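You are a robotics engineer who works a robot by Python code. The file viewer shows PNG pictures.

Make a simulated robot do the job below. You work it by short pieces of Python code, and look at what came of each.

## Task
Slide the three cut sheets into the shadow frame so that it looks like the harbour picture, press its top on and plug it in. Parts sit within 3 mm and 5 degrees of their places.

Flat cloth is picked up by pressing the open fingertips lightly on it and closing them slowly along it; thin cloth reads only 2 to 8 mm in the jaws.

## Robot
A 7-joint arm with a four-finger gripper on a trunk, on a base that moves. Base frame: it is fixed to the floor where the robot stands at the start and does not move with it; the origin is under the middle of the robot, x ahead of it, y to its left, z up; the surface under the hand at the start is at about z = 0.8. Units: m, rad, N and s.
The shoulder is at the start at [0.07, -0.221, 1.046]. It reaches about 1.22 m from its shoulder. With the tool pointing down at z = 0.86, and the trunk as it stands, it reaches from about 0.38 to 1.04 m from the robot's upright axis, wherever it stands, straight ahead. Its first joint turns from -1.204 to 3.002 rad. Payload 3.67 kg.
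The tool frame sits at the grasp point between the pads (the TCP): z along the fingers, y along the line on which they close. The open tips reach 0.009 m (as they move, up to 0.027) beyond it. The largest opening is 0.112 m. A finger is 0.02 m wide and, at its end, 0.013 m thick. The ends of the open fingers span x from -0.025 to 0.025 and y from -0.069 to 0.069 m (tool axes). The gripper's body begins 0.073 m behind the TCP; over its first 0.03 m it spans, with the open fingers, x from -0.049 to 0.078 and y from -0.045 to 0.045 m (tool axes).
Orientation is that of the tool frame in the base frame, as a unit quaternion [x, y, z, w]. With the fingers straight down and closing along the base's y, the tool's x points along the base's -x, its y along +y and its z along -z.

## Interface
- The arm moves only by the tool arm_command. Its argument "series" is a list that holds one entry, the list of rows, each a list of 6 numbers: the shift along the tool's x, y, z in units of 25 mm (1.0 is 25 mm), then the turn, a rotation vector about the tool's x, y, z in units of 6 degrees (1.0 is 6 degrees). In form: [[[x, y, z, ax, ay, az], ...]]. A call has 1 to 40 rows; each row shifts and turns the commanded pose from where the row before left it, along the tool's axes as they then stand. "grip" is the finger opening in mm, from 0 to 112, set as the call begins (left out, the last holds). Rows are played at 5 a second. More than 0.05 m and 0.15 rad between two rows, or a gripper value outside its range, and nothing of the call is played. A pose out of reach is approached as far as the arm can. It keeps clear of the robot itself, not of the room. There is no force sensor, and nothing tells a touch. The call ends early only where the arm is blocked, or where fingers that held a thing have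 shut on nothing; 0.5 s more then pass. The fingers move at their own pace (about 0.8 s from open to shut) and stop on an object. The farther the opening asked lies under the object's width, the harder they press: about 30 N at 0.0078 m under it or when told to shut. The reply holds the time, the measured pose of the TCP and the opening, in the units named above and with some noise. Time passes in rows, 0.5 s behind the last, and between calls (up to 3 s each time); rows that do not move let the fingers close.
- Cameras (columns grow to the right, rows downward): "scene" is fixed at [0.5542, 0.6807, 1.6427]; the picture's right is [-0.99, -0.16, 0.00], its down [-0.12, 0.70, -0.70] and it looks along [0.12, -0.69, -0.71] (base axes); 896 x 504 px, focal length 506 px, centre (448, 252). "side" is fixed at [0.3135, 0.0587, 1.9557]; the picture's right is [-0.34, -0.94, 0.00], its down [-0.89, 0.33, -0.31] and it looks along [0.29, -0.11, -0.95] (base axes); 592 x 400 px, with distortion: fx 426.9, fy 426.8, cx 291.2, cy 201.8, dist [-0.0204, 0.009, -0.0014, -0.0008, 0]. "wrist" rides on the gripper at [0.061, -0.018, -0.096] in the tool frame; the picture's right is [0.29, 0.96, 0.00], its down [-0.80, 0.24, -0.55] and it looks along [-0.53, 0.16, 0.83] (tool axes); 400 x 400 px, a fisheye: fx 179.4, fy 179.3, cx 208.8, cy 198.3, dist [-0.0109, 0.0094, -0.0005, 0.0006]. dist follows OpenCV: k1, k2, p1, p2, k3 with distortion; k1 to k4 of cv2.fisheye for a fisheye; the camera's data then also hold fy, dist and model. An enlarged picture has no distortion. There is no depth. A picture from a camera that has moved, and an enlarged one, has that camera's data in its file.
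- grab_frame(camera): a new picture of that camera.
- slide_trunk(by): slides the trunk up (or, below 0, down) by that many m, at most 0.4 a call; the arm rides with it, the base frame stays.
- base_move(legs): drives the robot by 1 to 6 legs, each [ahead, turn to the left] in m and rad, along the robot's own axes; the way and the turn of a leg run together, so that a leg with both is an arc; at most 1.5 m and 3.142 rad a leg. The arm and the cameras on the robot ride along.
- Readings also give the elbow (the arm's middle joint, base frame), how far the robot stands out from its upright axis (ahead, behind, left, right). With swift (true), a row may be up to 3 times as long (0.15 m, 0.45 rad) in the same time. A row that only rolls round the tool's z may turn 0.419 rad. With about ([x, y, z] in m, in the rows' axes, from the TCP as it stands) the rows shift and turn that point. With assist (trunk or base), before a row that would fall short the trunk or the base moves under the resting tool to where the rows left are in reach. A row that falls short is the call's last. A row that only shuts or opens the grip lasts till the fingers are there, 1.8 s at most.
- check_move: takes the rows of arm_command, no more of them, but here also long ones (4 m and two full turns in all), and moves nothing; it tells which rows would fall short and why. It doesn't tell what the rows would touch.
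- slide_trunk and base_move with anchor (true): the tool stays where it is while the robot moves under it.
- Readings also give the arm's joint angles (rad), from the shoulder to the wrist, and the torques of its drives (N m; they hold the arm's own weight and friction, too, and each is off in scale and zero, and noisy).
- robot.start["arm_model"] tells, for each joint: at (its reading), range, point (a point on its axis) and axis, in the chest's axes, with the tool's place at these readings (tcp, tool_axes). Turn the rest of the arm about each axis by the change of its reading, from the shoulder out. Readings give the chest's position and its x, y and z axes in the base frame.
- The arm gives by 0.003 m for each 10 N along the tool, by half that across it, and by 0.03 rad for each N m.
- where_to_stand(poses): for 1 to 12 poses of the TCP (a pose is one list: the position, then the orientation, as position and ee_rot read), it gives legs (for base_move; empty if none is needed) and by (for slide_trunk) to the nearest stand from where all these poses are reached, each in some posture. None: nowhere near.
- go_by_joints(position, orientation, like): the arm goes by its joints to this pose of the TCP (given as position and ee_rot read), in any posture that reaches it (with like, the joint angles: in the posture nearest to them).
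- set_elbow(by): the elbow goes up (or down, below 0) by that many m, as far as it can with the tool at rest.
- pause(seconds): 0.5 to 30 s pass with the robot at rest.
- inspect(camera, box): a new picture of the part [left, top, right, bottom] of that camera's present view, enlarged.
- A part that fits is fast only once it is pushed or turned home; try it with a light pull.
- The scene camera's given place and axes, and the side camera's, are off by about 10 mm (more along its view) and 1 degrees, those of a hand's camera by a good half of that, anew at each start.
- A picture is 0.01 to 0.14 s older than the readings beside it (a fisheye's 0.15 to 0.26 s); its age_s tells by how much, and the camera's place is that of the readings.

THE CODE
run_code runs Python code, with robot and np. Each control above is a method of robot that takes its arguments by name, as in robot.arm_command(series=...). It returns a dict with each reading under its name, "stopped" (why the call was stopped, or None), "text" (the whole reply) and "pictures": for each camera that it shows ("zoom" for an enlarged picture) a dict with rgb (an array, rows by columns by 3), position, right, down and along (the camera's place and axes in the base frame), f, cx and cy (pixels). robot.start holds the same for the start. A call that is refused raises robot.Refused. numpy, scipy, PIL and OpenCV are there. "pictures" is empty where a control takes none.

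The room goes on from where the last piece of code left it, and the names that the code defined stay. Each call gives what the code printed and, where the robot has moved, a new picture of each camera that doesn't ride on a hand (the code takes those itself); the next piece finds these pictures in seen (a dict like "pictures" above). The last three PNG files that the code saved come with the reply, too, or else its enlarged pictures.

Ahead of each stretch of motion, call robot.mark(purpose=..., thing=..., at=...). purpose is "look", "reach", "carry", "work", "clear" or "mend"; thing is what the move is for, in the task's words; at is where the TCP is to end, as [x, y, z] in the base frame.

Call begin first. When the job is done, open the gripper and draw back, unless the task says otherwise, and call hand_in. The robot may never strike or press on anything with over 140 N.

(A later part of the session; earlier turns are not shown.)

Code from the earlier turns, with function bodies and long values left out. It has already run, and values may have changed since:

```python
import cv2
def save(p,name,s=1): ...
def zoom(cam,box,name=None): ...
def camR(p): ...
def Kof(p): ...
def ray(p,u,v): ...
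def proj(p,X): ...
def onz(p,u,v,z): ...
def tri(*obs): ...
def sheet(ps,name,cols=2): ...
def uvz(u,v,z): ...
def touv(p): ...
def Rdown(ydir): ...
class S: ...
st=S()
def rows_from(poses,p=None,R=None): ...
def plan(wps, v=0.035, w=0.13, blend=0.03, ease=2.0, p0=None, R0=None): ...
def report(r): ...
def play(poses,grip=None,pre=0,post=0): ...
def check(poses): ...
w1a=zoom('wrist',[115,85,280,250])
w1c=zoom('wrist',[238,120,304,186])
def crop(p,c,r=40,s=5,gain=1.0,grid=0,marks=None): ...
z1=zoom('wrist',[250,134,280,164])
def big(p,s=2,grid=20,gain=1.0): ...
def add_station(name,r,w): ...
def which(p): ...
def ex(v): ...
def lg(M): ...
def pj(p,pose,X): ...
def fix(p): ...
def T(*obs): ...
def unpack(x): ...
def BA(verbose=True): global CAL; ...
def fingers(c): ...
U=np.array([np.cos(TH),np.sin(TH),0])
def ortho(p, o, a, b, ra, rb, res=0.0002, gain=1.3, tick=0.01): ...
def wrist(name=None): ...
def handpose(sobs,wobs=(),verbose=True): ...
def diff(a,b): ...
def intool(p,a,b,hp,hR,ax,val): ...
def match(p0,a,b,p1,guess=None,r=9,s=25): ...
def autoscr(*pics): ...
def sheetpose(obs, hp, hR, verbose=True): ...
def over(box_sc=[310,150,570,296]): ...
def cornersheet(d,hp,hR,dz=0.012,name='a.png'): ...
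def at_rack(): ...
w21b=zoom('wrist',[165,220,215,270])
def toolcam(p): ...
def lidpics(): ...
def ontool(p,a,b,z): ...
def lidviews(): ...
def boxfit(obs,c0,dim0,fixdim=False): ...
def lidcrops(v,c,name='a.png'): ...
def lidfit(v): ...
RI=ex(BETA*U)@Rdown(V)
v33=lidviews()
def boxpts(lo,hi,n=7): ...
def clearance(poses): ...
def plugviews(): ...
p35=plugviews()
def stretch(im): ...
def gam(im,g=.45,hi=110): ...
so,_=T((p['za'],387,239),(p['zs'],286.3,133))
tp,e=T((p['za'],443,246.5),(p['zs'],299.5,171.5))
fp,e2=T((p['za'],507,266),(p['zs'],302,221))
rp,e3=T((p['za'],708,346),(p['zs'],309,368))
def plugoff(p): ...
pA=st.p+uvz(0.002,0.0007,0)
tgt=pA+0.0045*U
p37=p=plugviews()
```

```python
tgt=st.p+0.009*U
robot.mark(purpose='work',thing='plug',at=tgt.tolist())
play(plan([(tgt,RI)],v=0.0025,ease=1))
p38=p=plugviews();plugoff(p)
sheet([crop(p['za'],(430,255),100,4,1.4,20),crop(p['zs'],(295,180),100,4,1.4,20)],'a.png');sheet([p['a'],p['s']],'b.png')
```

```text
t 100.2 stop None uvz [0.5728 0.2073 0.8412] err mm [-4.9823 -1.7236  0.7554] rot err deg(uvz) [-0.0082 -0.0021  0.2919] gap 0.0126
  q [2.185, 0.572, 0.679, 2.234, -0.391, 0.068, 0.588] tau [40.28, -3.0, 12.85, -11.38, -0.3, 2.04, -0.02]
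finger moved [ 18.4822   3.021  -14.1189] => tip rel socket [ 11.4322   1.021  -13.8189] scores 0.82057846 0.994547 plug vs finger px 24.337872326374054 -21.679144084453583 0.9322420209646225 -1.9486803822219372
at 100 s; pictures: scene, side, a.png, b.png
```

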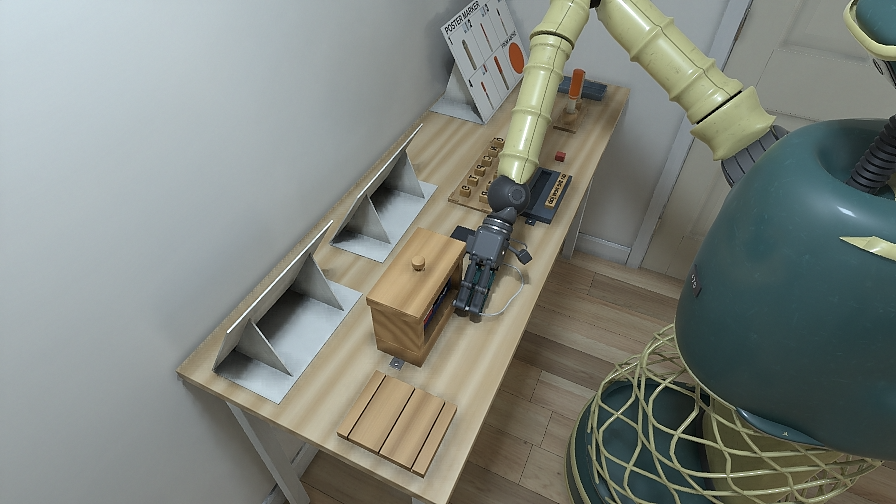

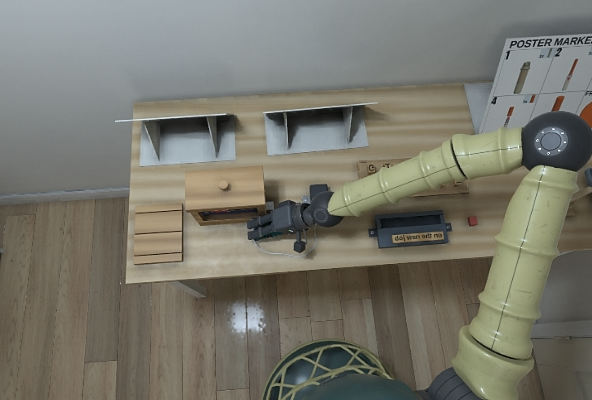

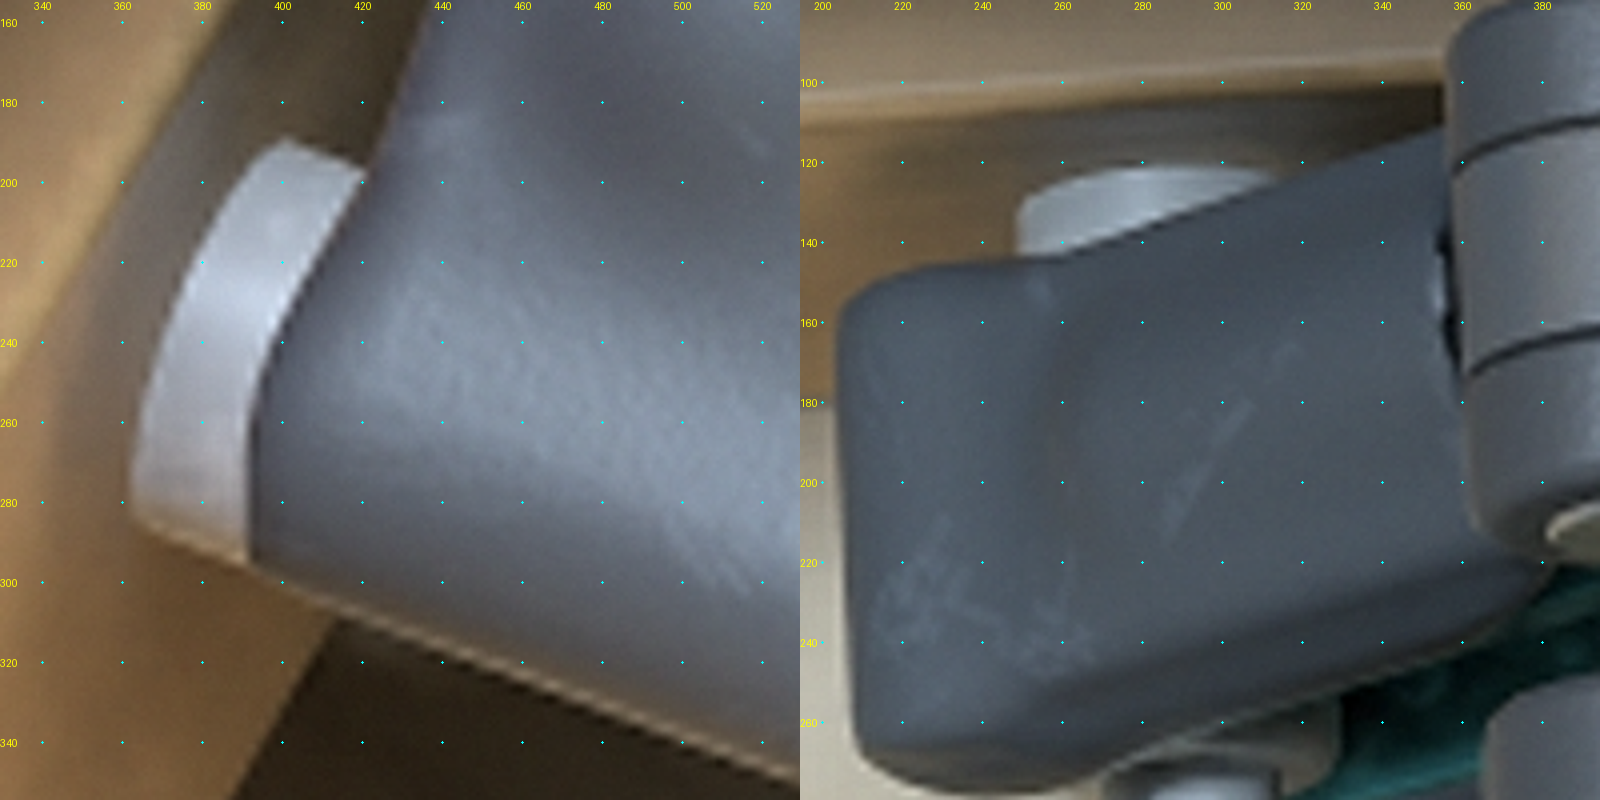

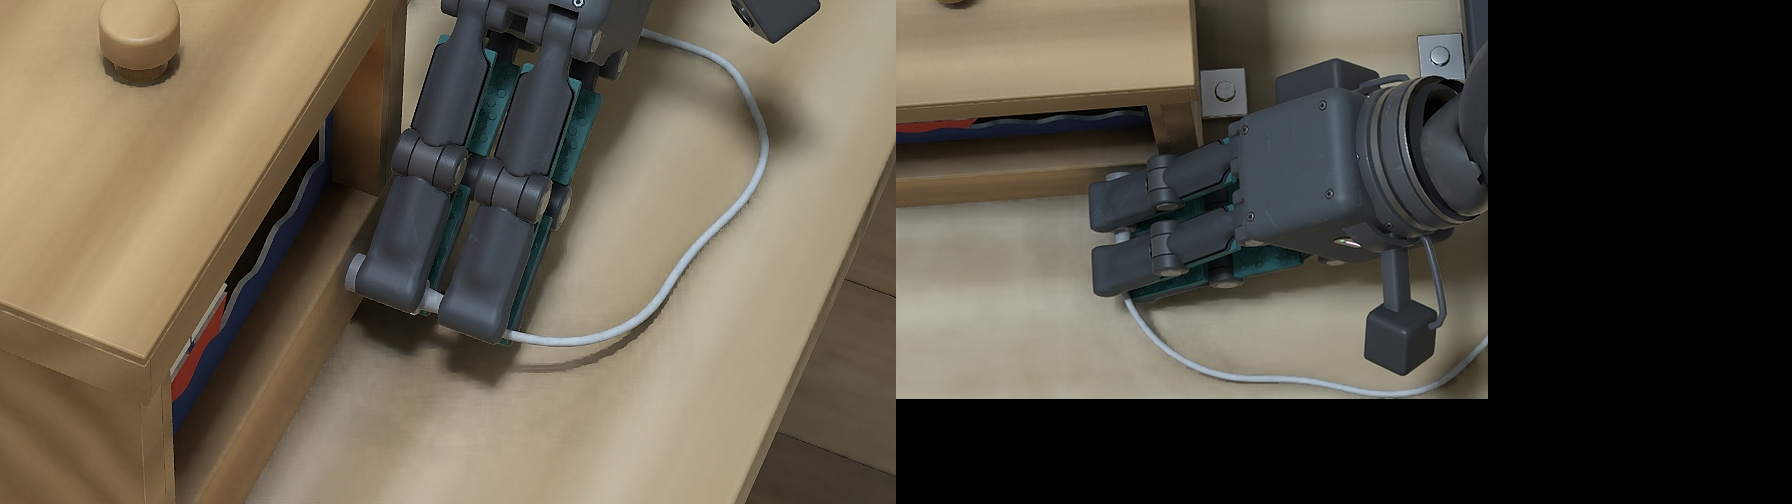

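```python
def plugedge(p): 
    a=match(p38['zs'],255,128,p['zs'],r=12,s=25);b=match(p38['za'],367,280,p['za'],r=12,s=25);print('plug edge shift mm',(a[1]-128)/5.7,(b[0]-367)/7.8,a[2],b[2])
home=st.p.copy()
robot.mark(purpose='work',thing='plug',at=(home+0.003*U).tolist())
play([(home+0.0015*U,RI),(home+0.003*U,RI)])
p39=plugviews();plugedge(p39)
tgt=home-0.005*U
robot.mark(purpose='work',thing='plug',at=tgt.tolist())
play(plan([(tgt,RI)],v=0.003,ease=1),post=1)
p40=p=plugviews();plugedge(p40)
sheet([p['a'],p['s'],p['za'],p['zs']],'a.png')
```

```text
t 100.9 stop None uvz [0.573  0.2072 0.8413] err mm [-7.831  -1.8882  0.8554] rot err deg(uvz) [-0.1084  0.3491  0.607 ] gap 0.0126
  q [2.182, 0.574, 0.682, 2.231, -0.393, 0.059, 0.586] tau [43.07, -0.73, 12.38, -17.29, -0.27, 3.86, -0.08]
plug edge shift mm -0.028222558791177313 0.017078727101668335 0.99466836 0.995587
t 102.0 stop None uvz [0.5726 0.2075 0.841 ] err mm [-0.2298 -1.5866  0.5554] rot err deg(uvz) [ 0.1371 -0.296  -0.1041] gap 0.0126
  q [2.19, 0.567, 0.674, 2.241, -0.387, 0.086, 0.586] tau [38.82, -6.98, 12.92, -1.51, -0.4, -0.34, 0.08]
plug edge shift mm 0.012336160268699914 -0.014005489647388458 0.9957557 0.99406534
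at 102 s; pictures: scene, side, a.png
```

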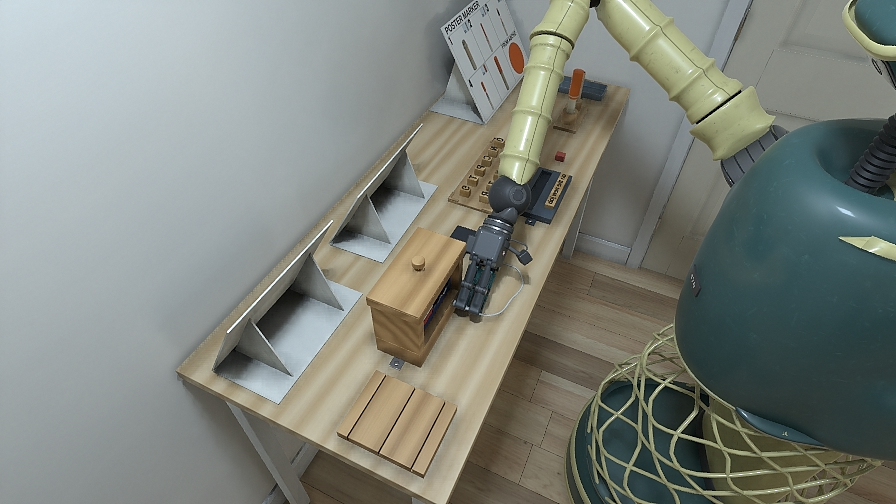

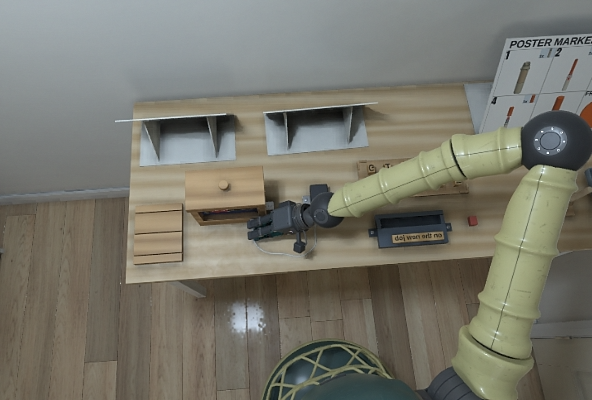

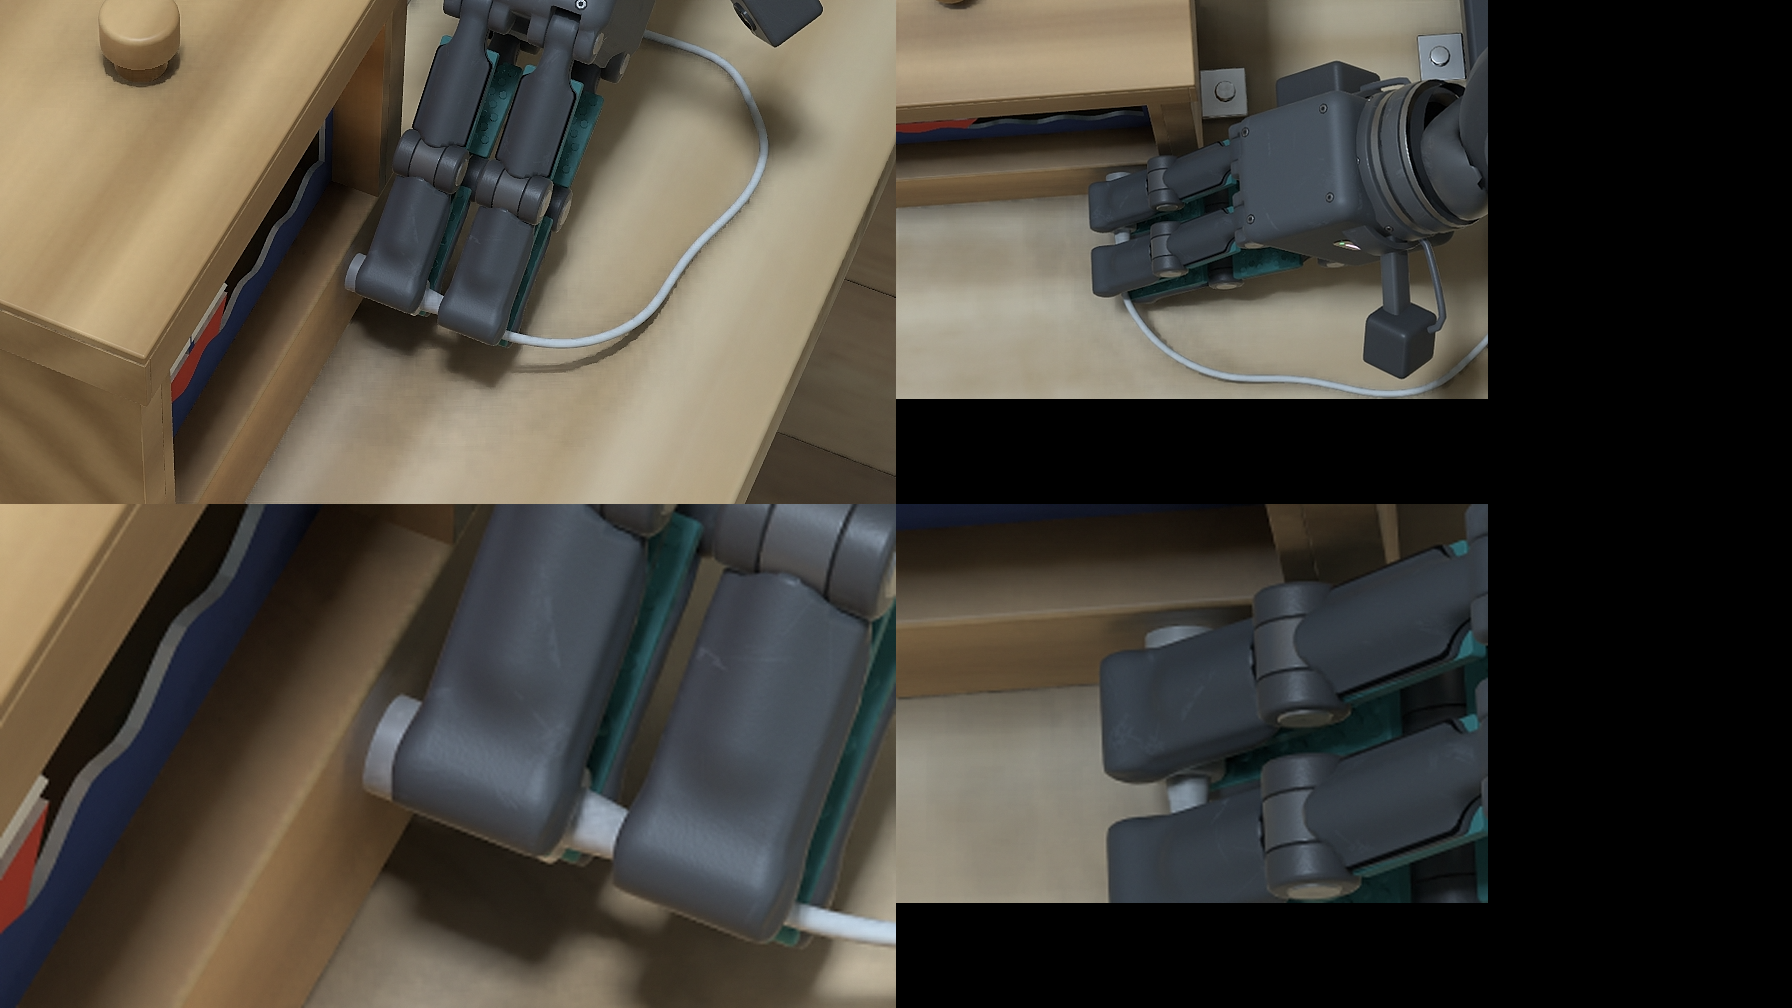

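```python
p1=st.p+0.001*U;p2=p1-0.04*RI[:,2];p3=uvz(0.51,0.16,0.94)
b1=plan([(p2,RI)],v=0.015,ease=1,p0=p1,R0=RI);b2=plan([(p3,RI)],v=0.03,ease=1,p0=p2,R0=RI)
check([(p1,RI)]+b1+b2);print(clearance(b1+b2).min(0))
robot.mark(purpose='clear',thing='plug',at=p3.tolist())
play([(p1,RI)],grip=25,post=1)
play(b1)
play(b2[:2]);play(b2[2:],grip=112,post=1)
w41=wrist();p41=p=plugviews();plugedge(p41);v41=lidviews();lidfit(v41)
c=proj(fix(w41),uvz(0.61,0.27,0.885))[0];w41a=zoom('wrist',[int(c[0])-65,int(c[1])-65,int(c[0])+65,int(c[1])+65])
sheet([p['a'],p['s'],p['za'],p['zs']],'a.png');sheet([big(w41,grid=0),big(w41a,grid=0)],'b.png')
```

```text
10 every row is in reach
[0.0052 0.0179 0.0511 0.0122]
t 102.8 stop None uvz [0.5716 0.2063 0.8404] err mm [-2.2307 -2.8106 -0.0446] rot err deg(uvz) [ 0.1298 -0.2439  0.0475] gap 0.0243
  q [2.189, 0.565, 0.674, 2.243, -0.387, 0.089, 0.586] tau [39.05, -4.9, 13.99, -5.83, -0.38, 0.55, -0.03]
t 104.2 stop None uvz [0.5711 0.1754 0.8659] err mm [-2.7346 -2.1284  0.829 ] rot err deg(uvz) [ 0.1298 -0.2439  0.0475] gap 0.0243
  q [2.26, 0.637, 0.646, 2.279, -0.387, 0.031, 0.578] tau [37.22, -7.95, 13.12, -5.73, -0.3, 0.68, -0.04]
t 105.0 stop None uvz [0.548  0.1693 0.894 ] err mm [-1.9184 -1.6688  0.8306] rot err deg(uvz) [ 0.18   -0.2395 -0.2206] gap 0.0243
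  q [2.346, 0.639, 0.627, 2.34, -0.356, 0.04, 0.599] tau [36.19, -8.11, 13.23, -6.4, -0.37, 0.63, -0.01]
t 105.9 stop None uvz [0.5082 0.1583 0.9403] err mm [-1.848  -1.7244  0.3   ] rot err deg(uvz) [ 0.1372  0.064  -0.3251] gap 0.1113
  q [2.489, 0.637, 0.611, 2.428, -0.295, 0.033, 0.641] tau [32.34, -9.01, 11.64, -7.82, -0.11, 0.64, 0.06]
  cam-derived err mm [-1.5057  1.2464 -0.1177] rot [-0.0026  0.1497 -0.1009]
plug edge shift mm 0.00829004339481655 0.1655167837937673 0.94648445 0.934633
top centre [0.6536 0.2791 0.9644] deg [0.0442 0.0805 0.2632] dim [0.1022 0.1933 0.0229] res [-0.4 -0.1 -0.1  0.1  0.7  0.2  0.2  0.3 -0.1 -0.1 -0.8  0.2  0.7 -0.8]
at 106 s; pictures: scene, side, a.png, b.png
```

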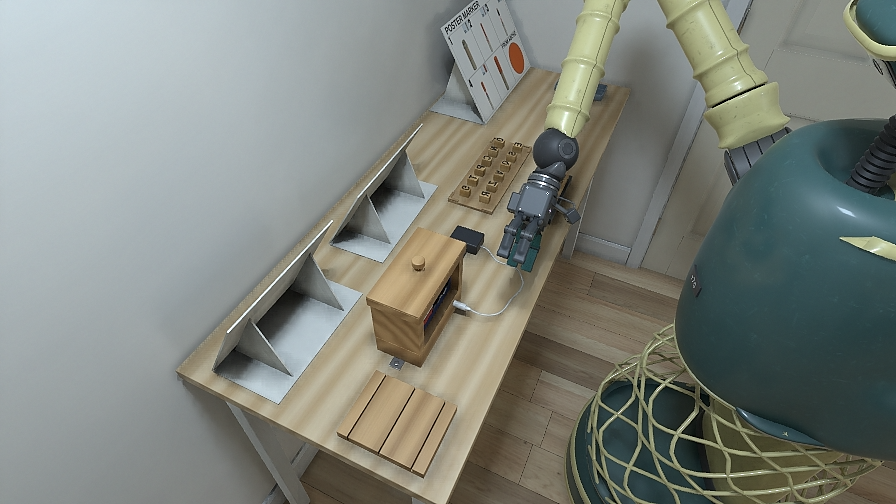

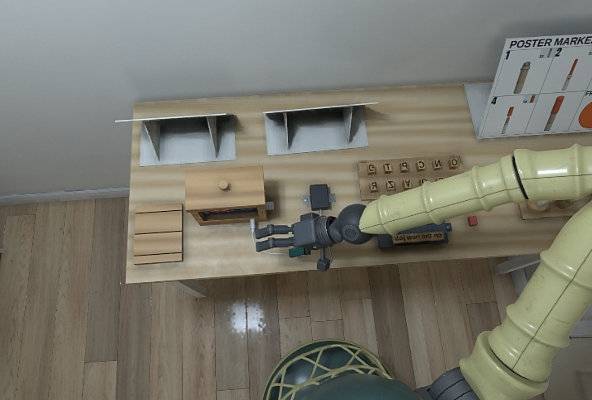

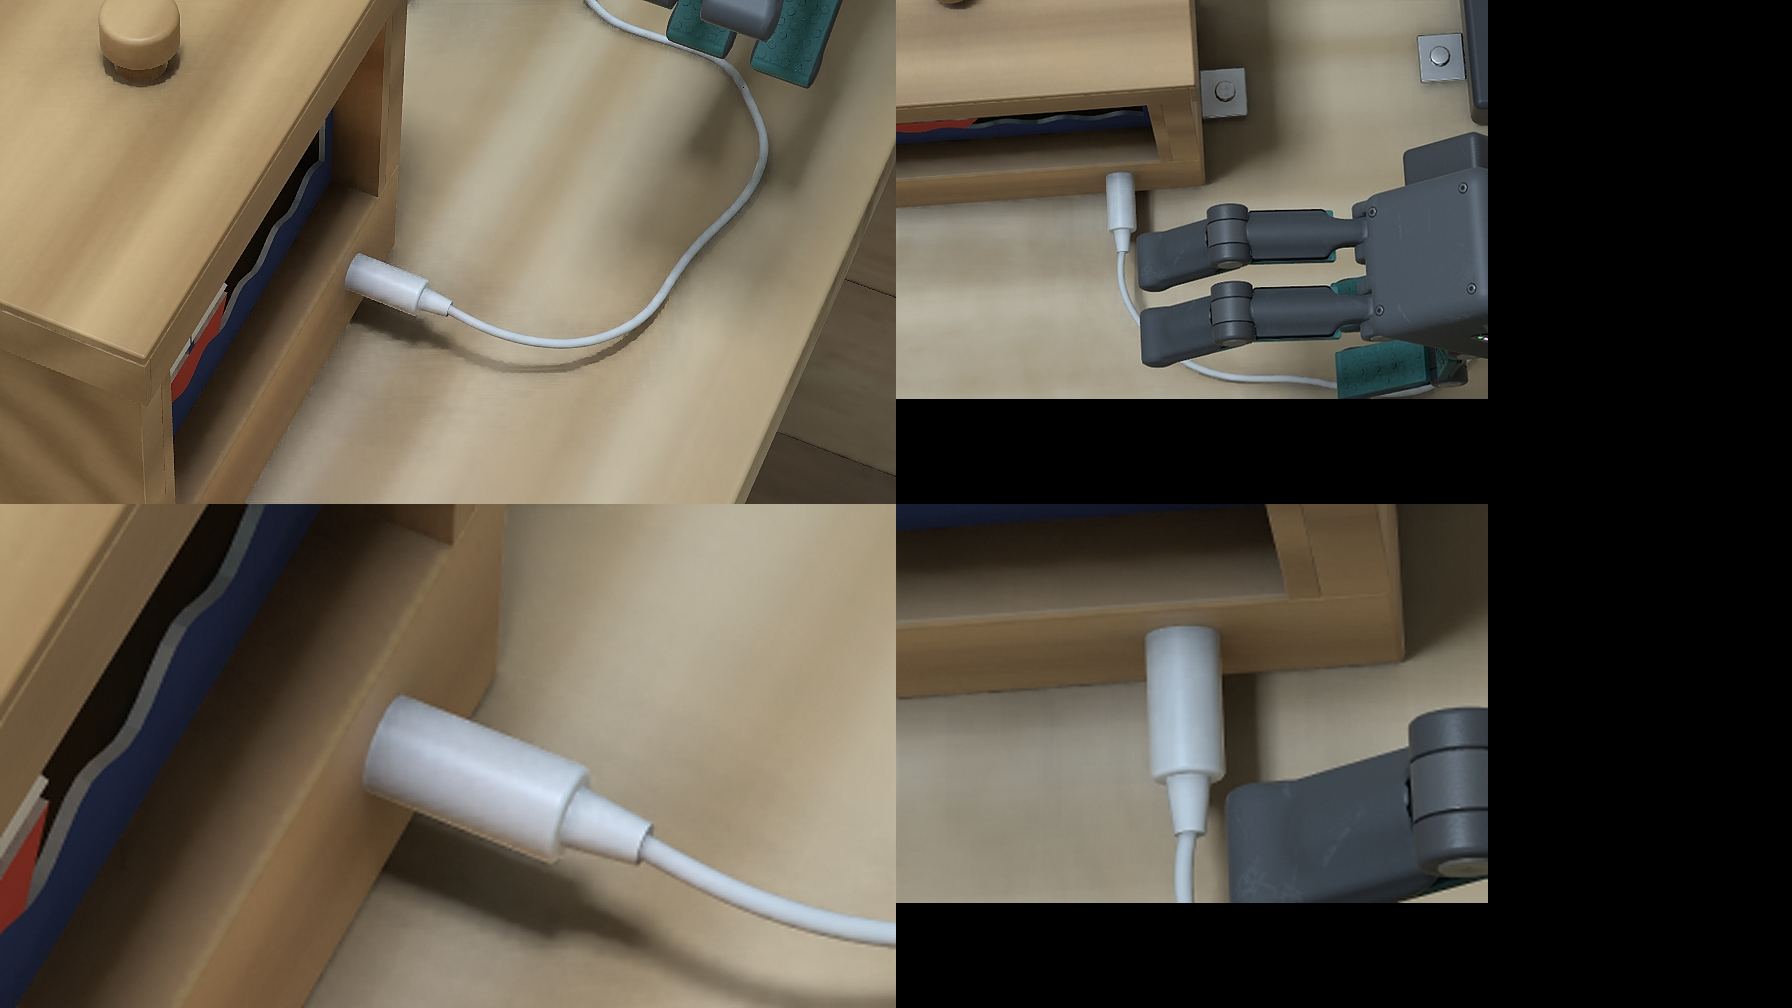

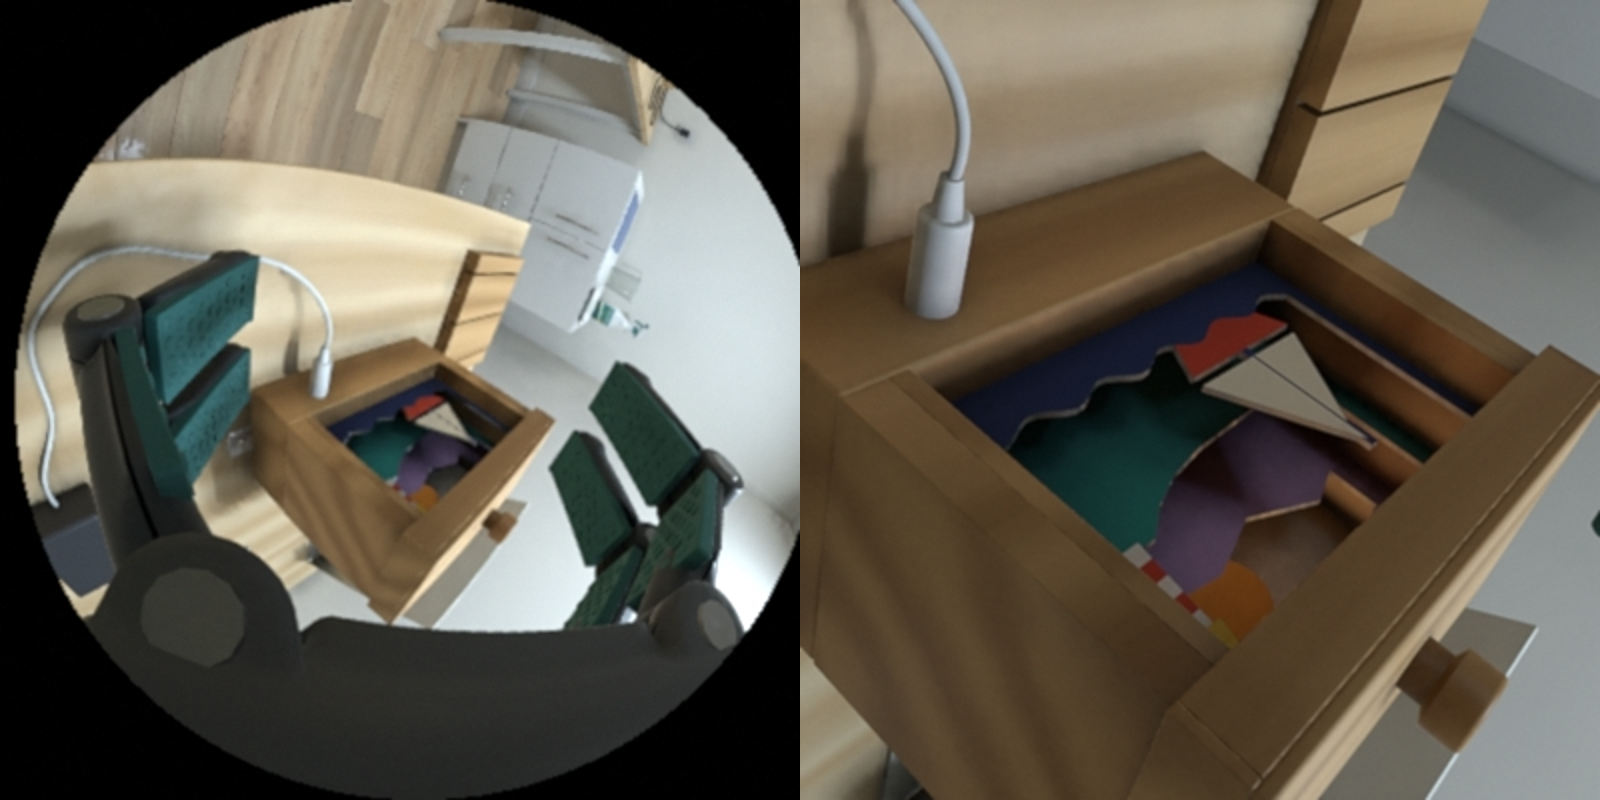

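```python
a0=v33['b'];a1=v41['b']
A=a0['rgb'].astype(float);B=a1['rgb'].astype(float)
ref=(slice(150,250),slice(280,450));k=A[ref].mean((0,1))/B[ref].mean((0,1))
print('inner wall before/after',A[20:80,700:725].mean((0,1)),(B*k)[20:80,700:725].mean((0,1)))
H=cv2.getPerspectiveTransform(np.float32([[251,110],[178,350],[137,251],[165,64]]),np.float32([[20,20],[620,20],[620,420],[20,420]]))
pic=cv2.warpPerspective(w1a['rgb'].astype(np.uint8),H,(640,440),flags=cv2.INTER_CUBIC)
fr=ortho(w41a,[0.624,0,0],1,2,(0.375,0.183),(0.835,0.967),res=.0003,gain=1.9,tick=1)
sheet([pic,fr,A[:440,256:],np.clip(B*k,0,255)[:440,256:]],'a.png')
```

```text
inner wall before/after [68.7347 53.1973 33.4507] [83.139  58.8431 34.7426]
at 106 s; pictures: a.png
```

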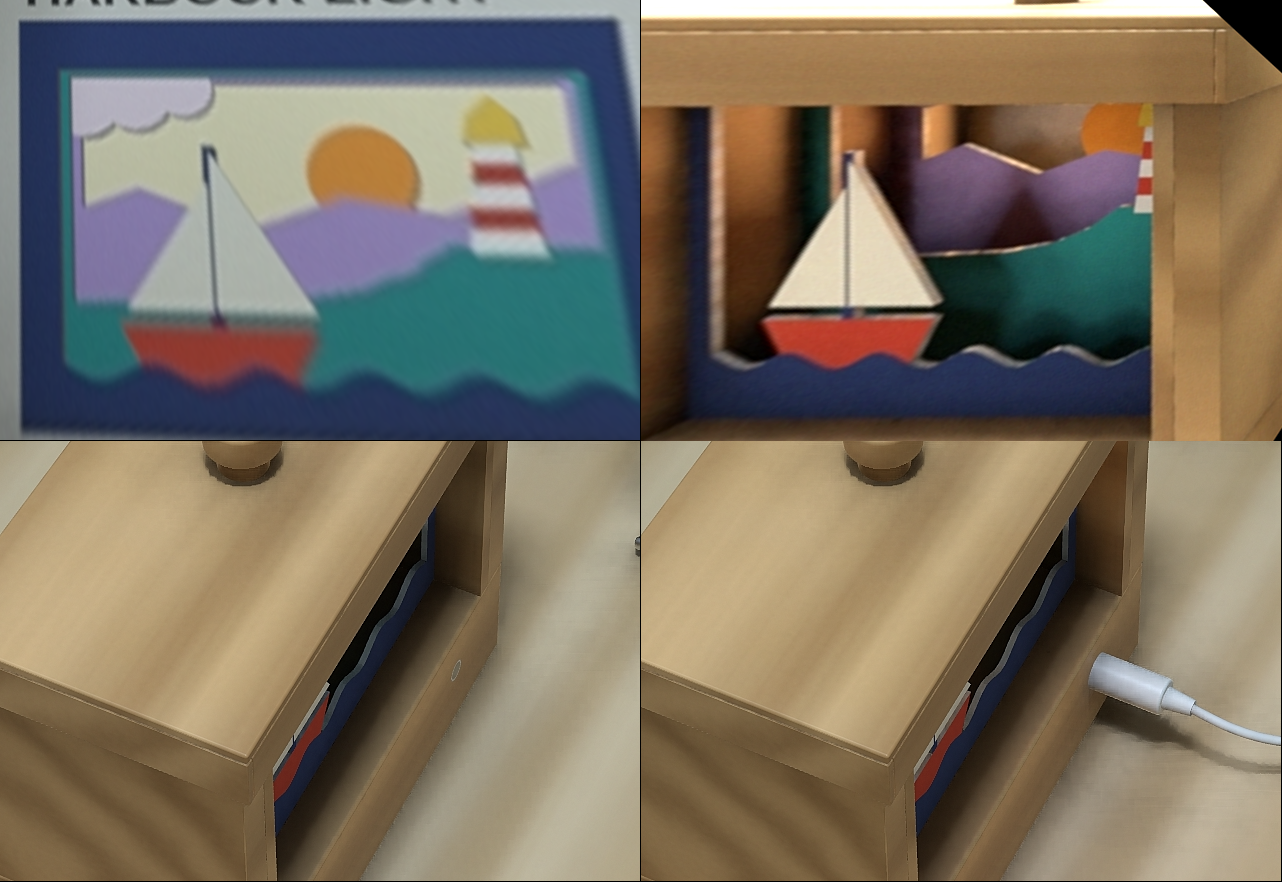

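Request:
hand_in()

```text
Handed in.
```

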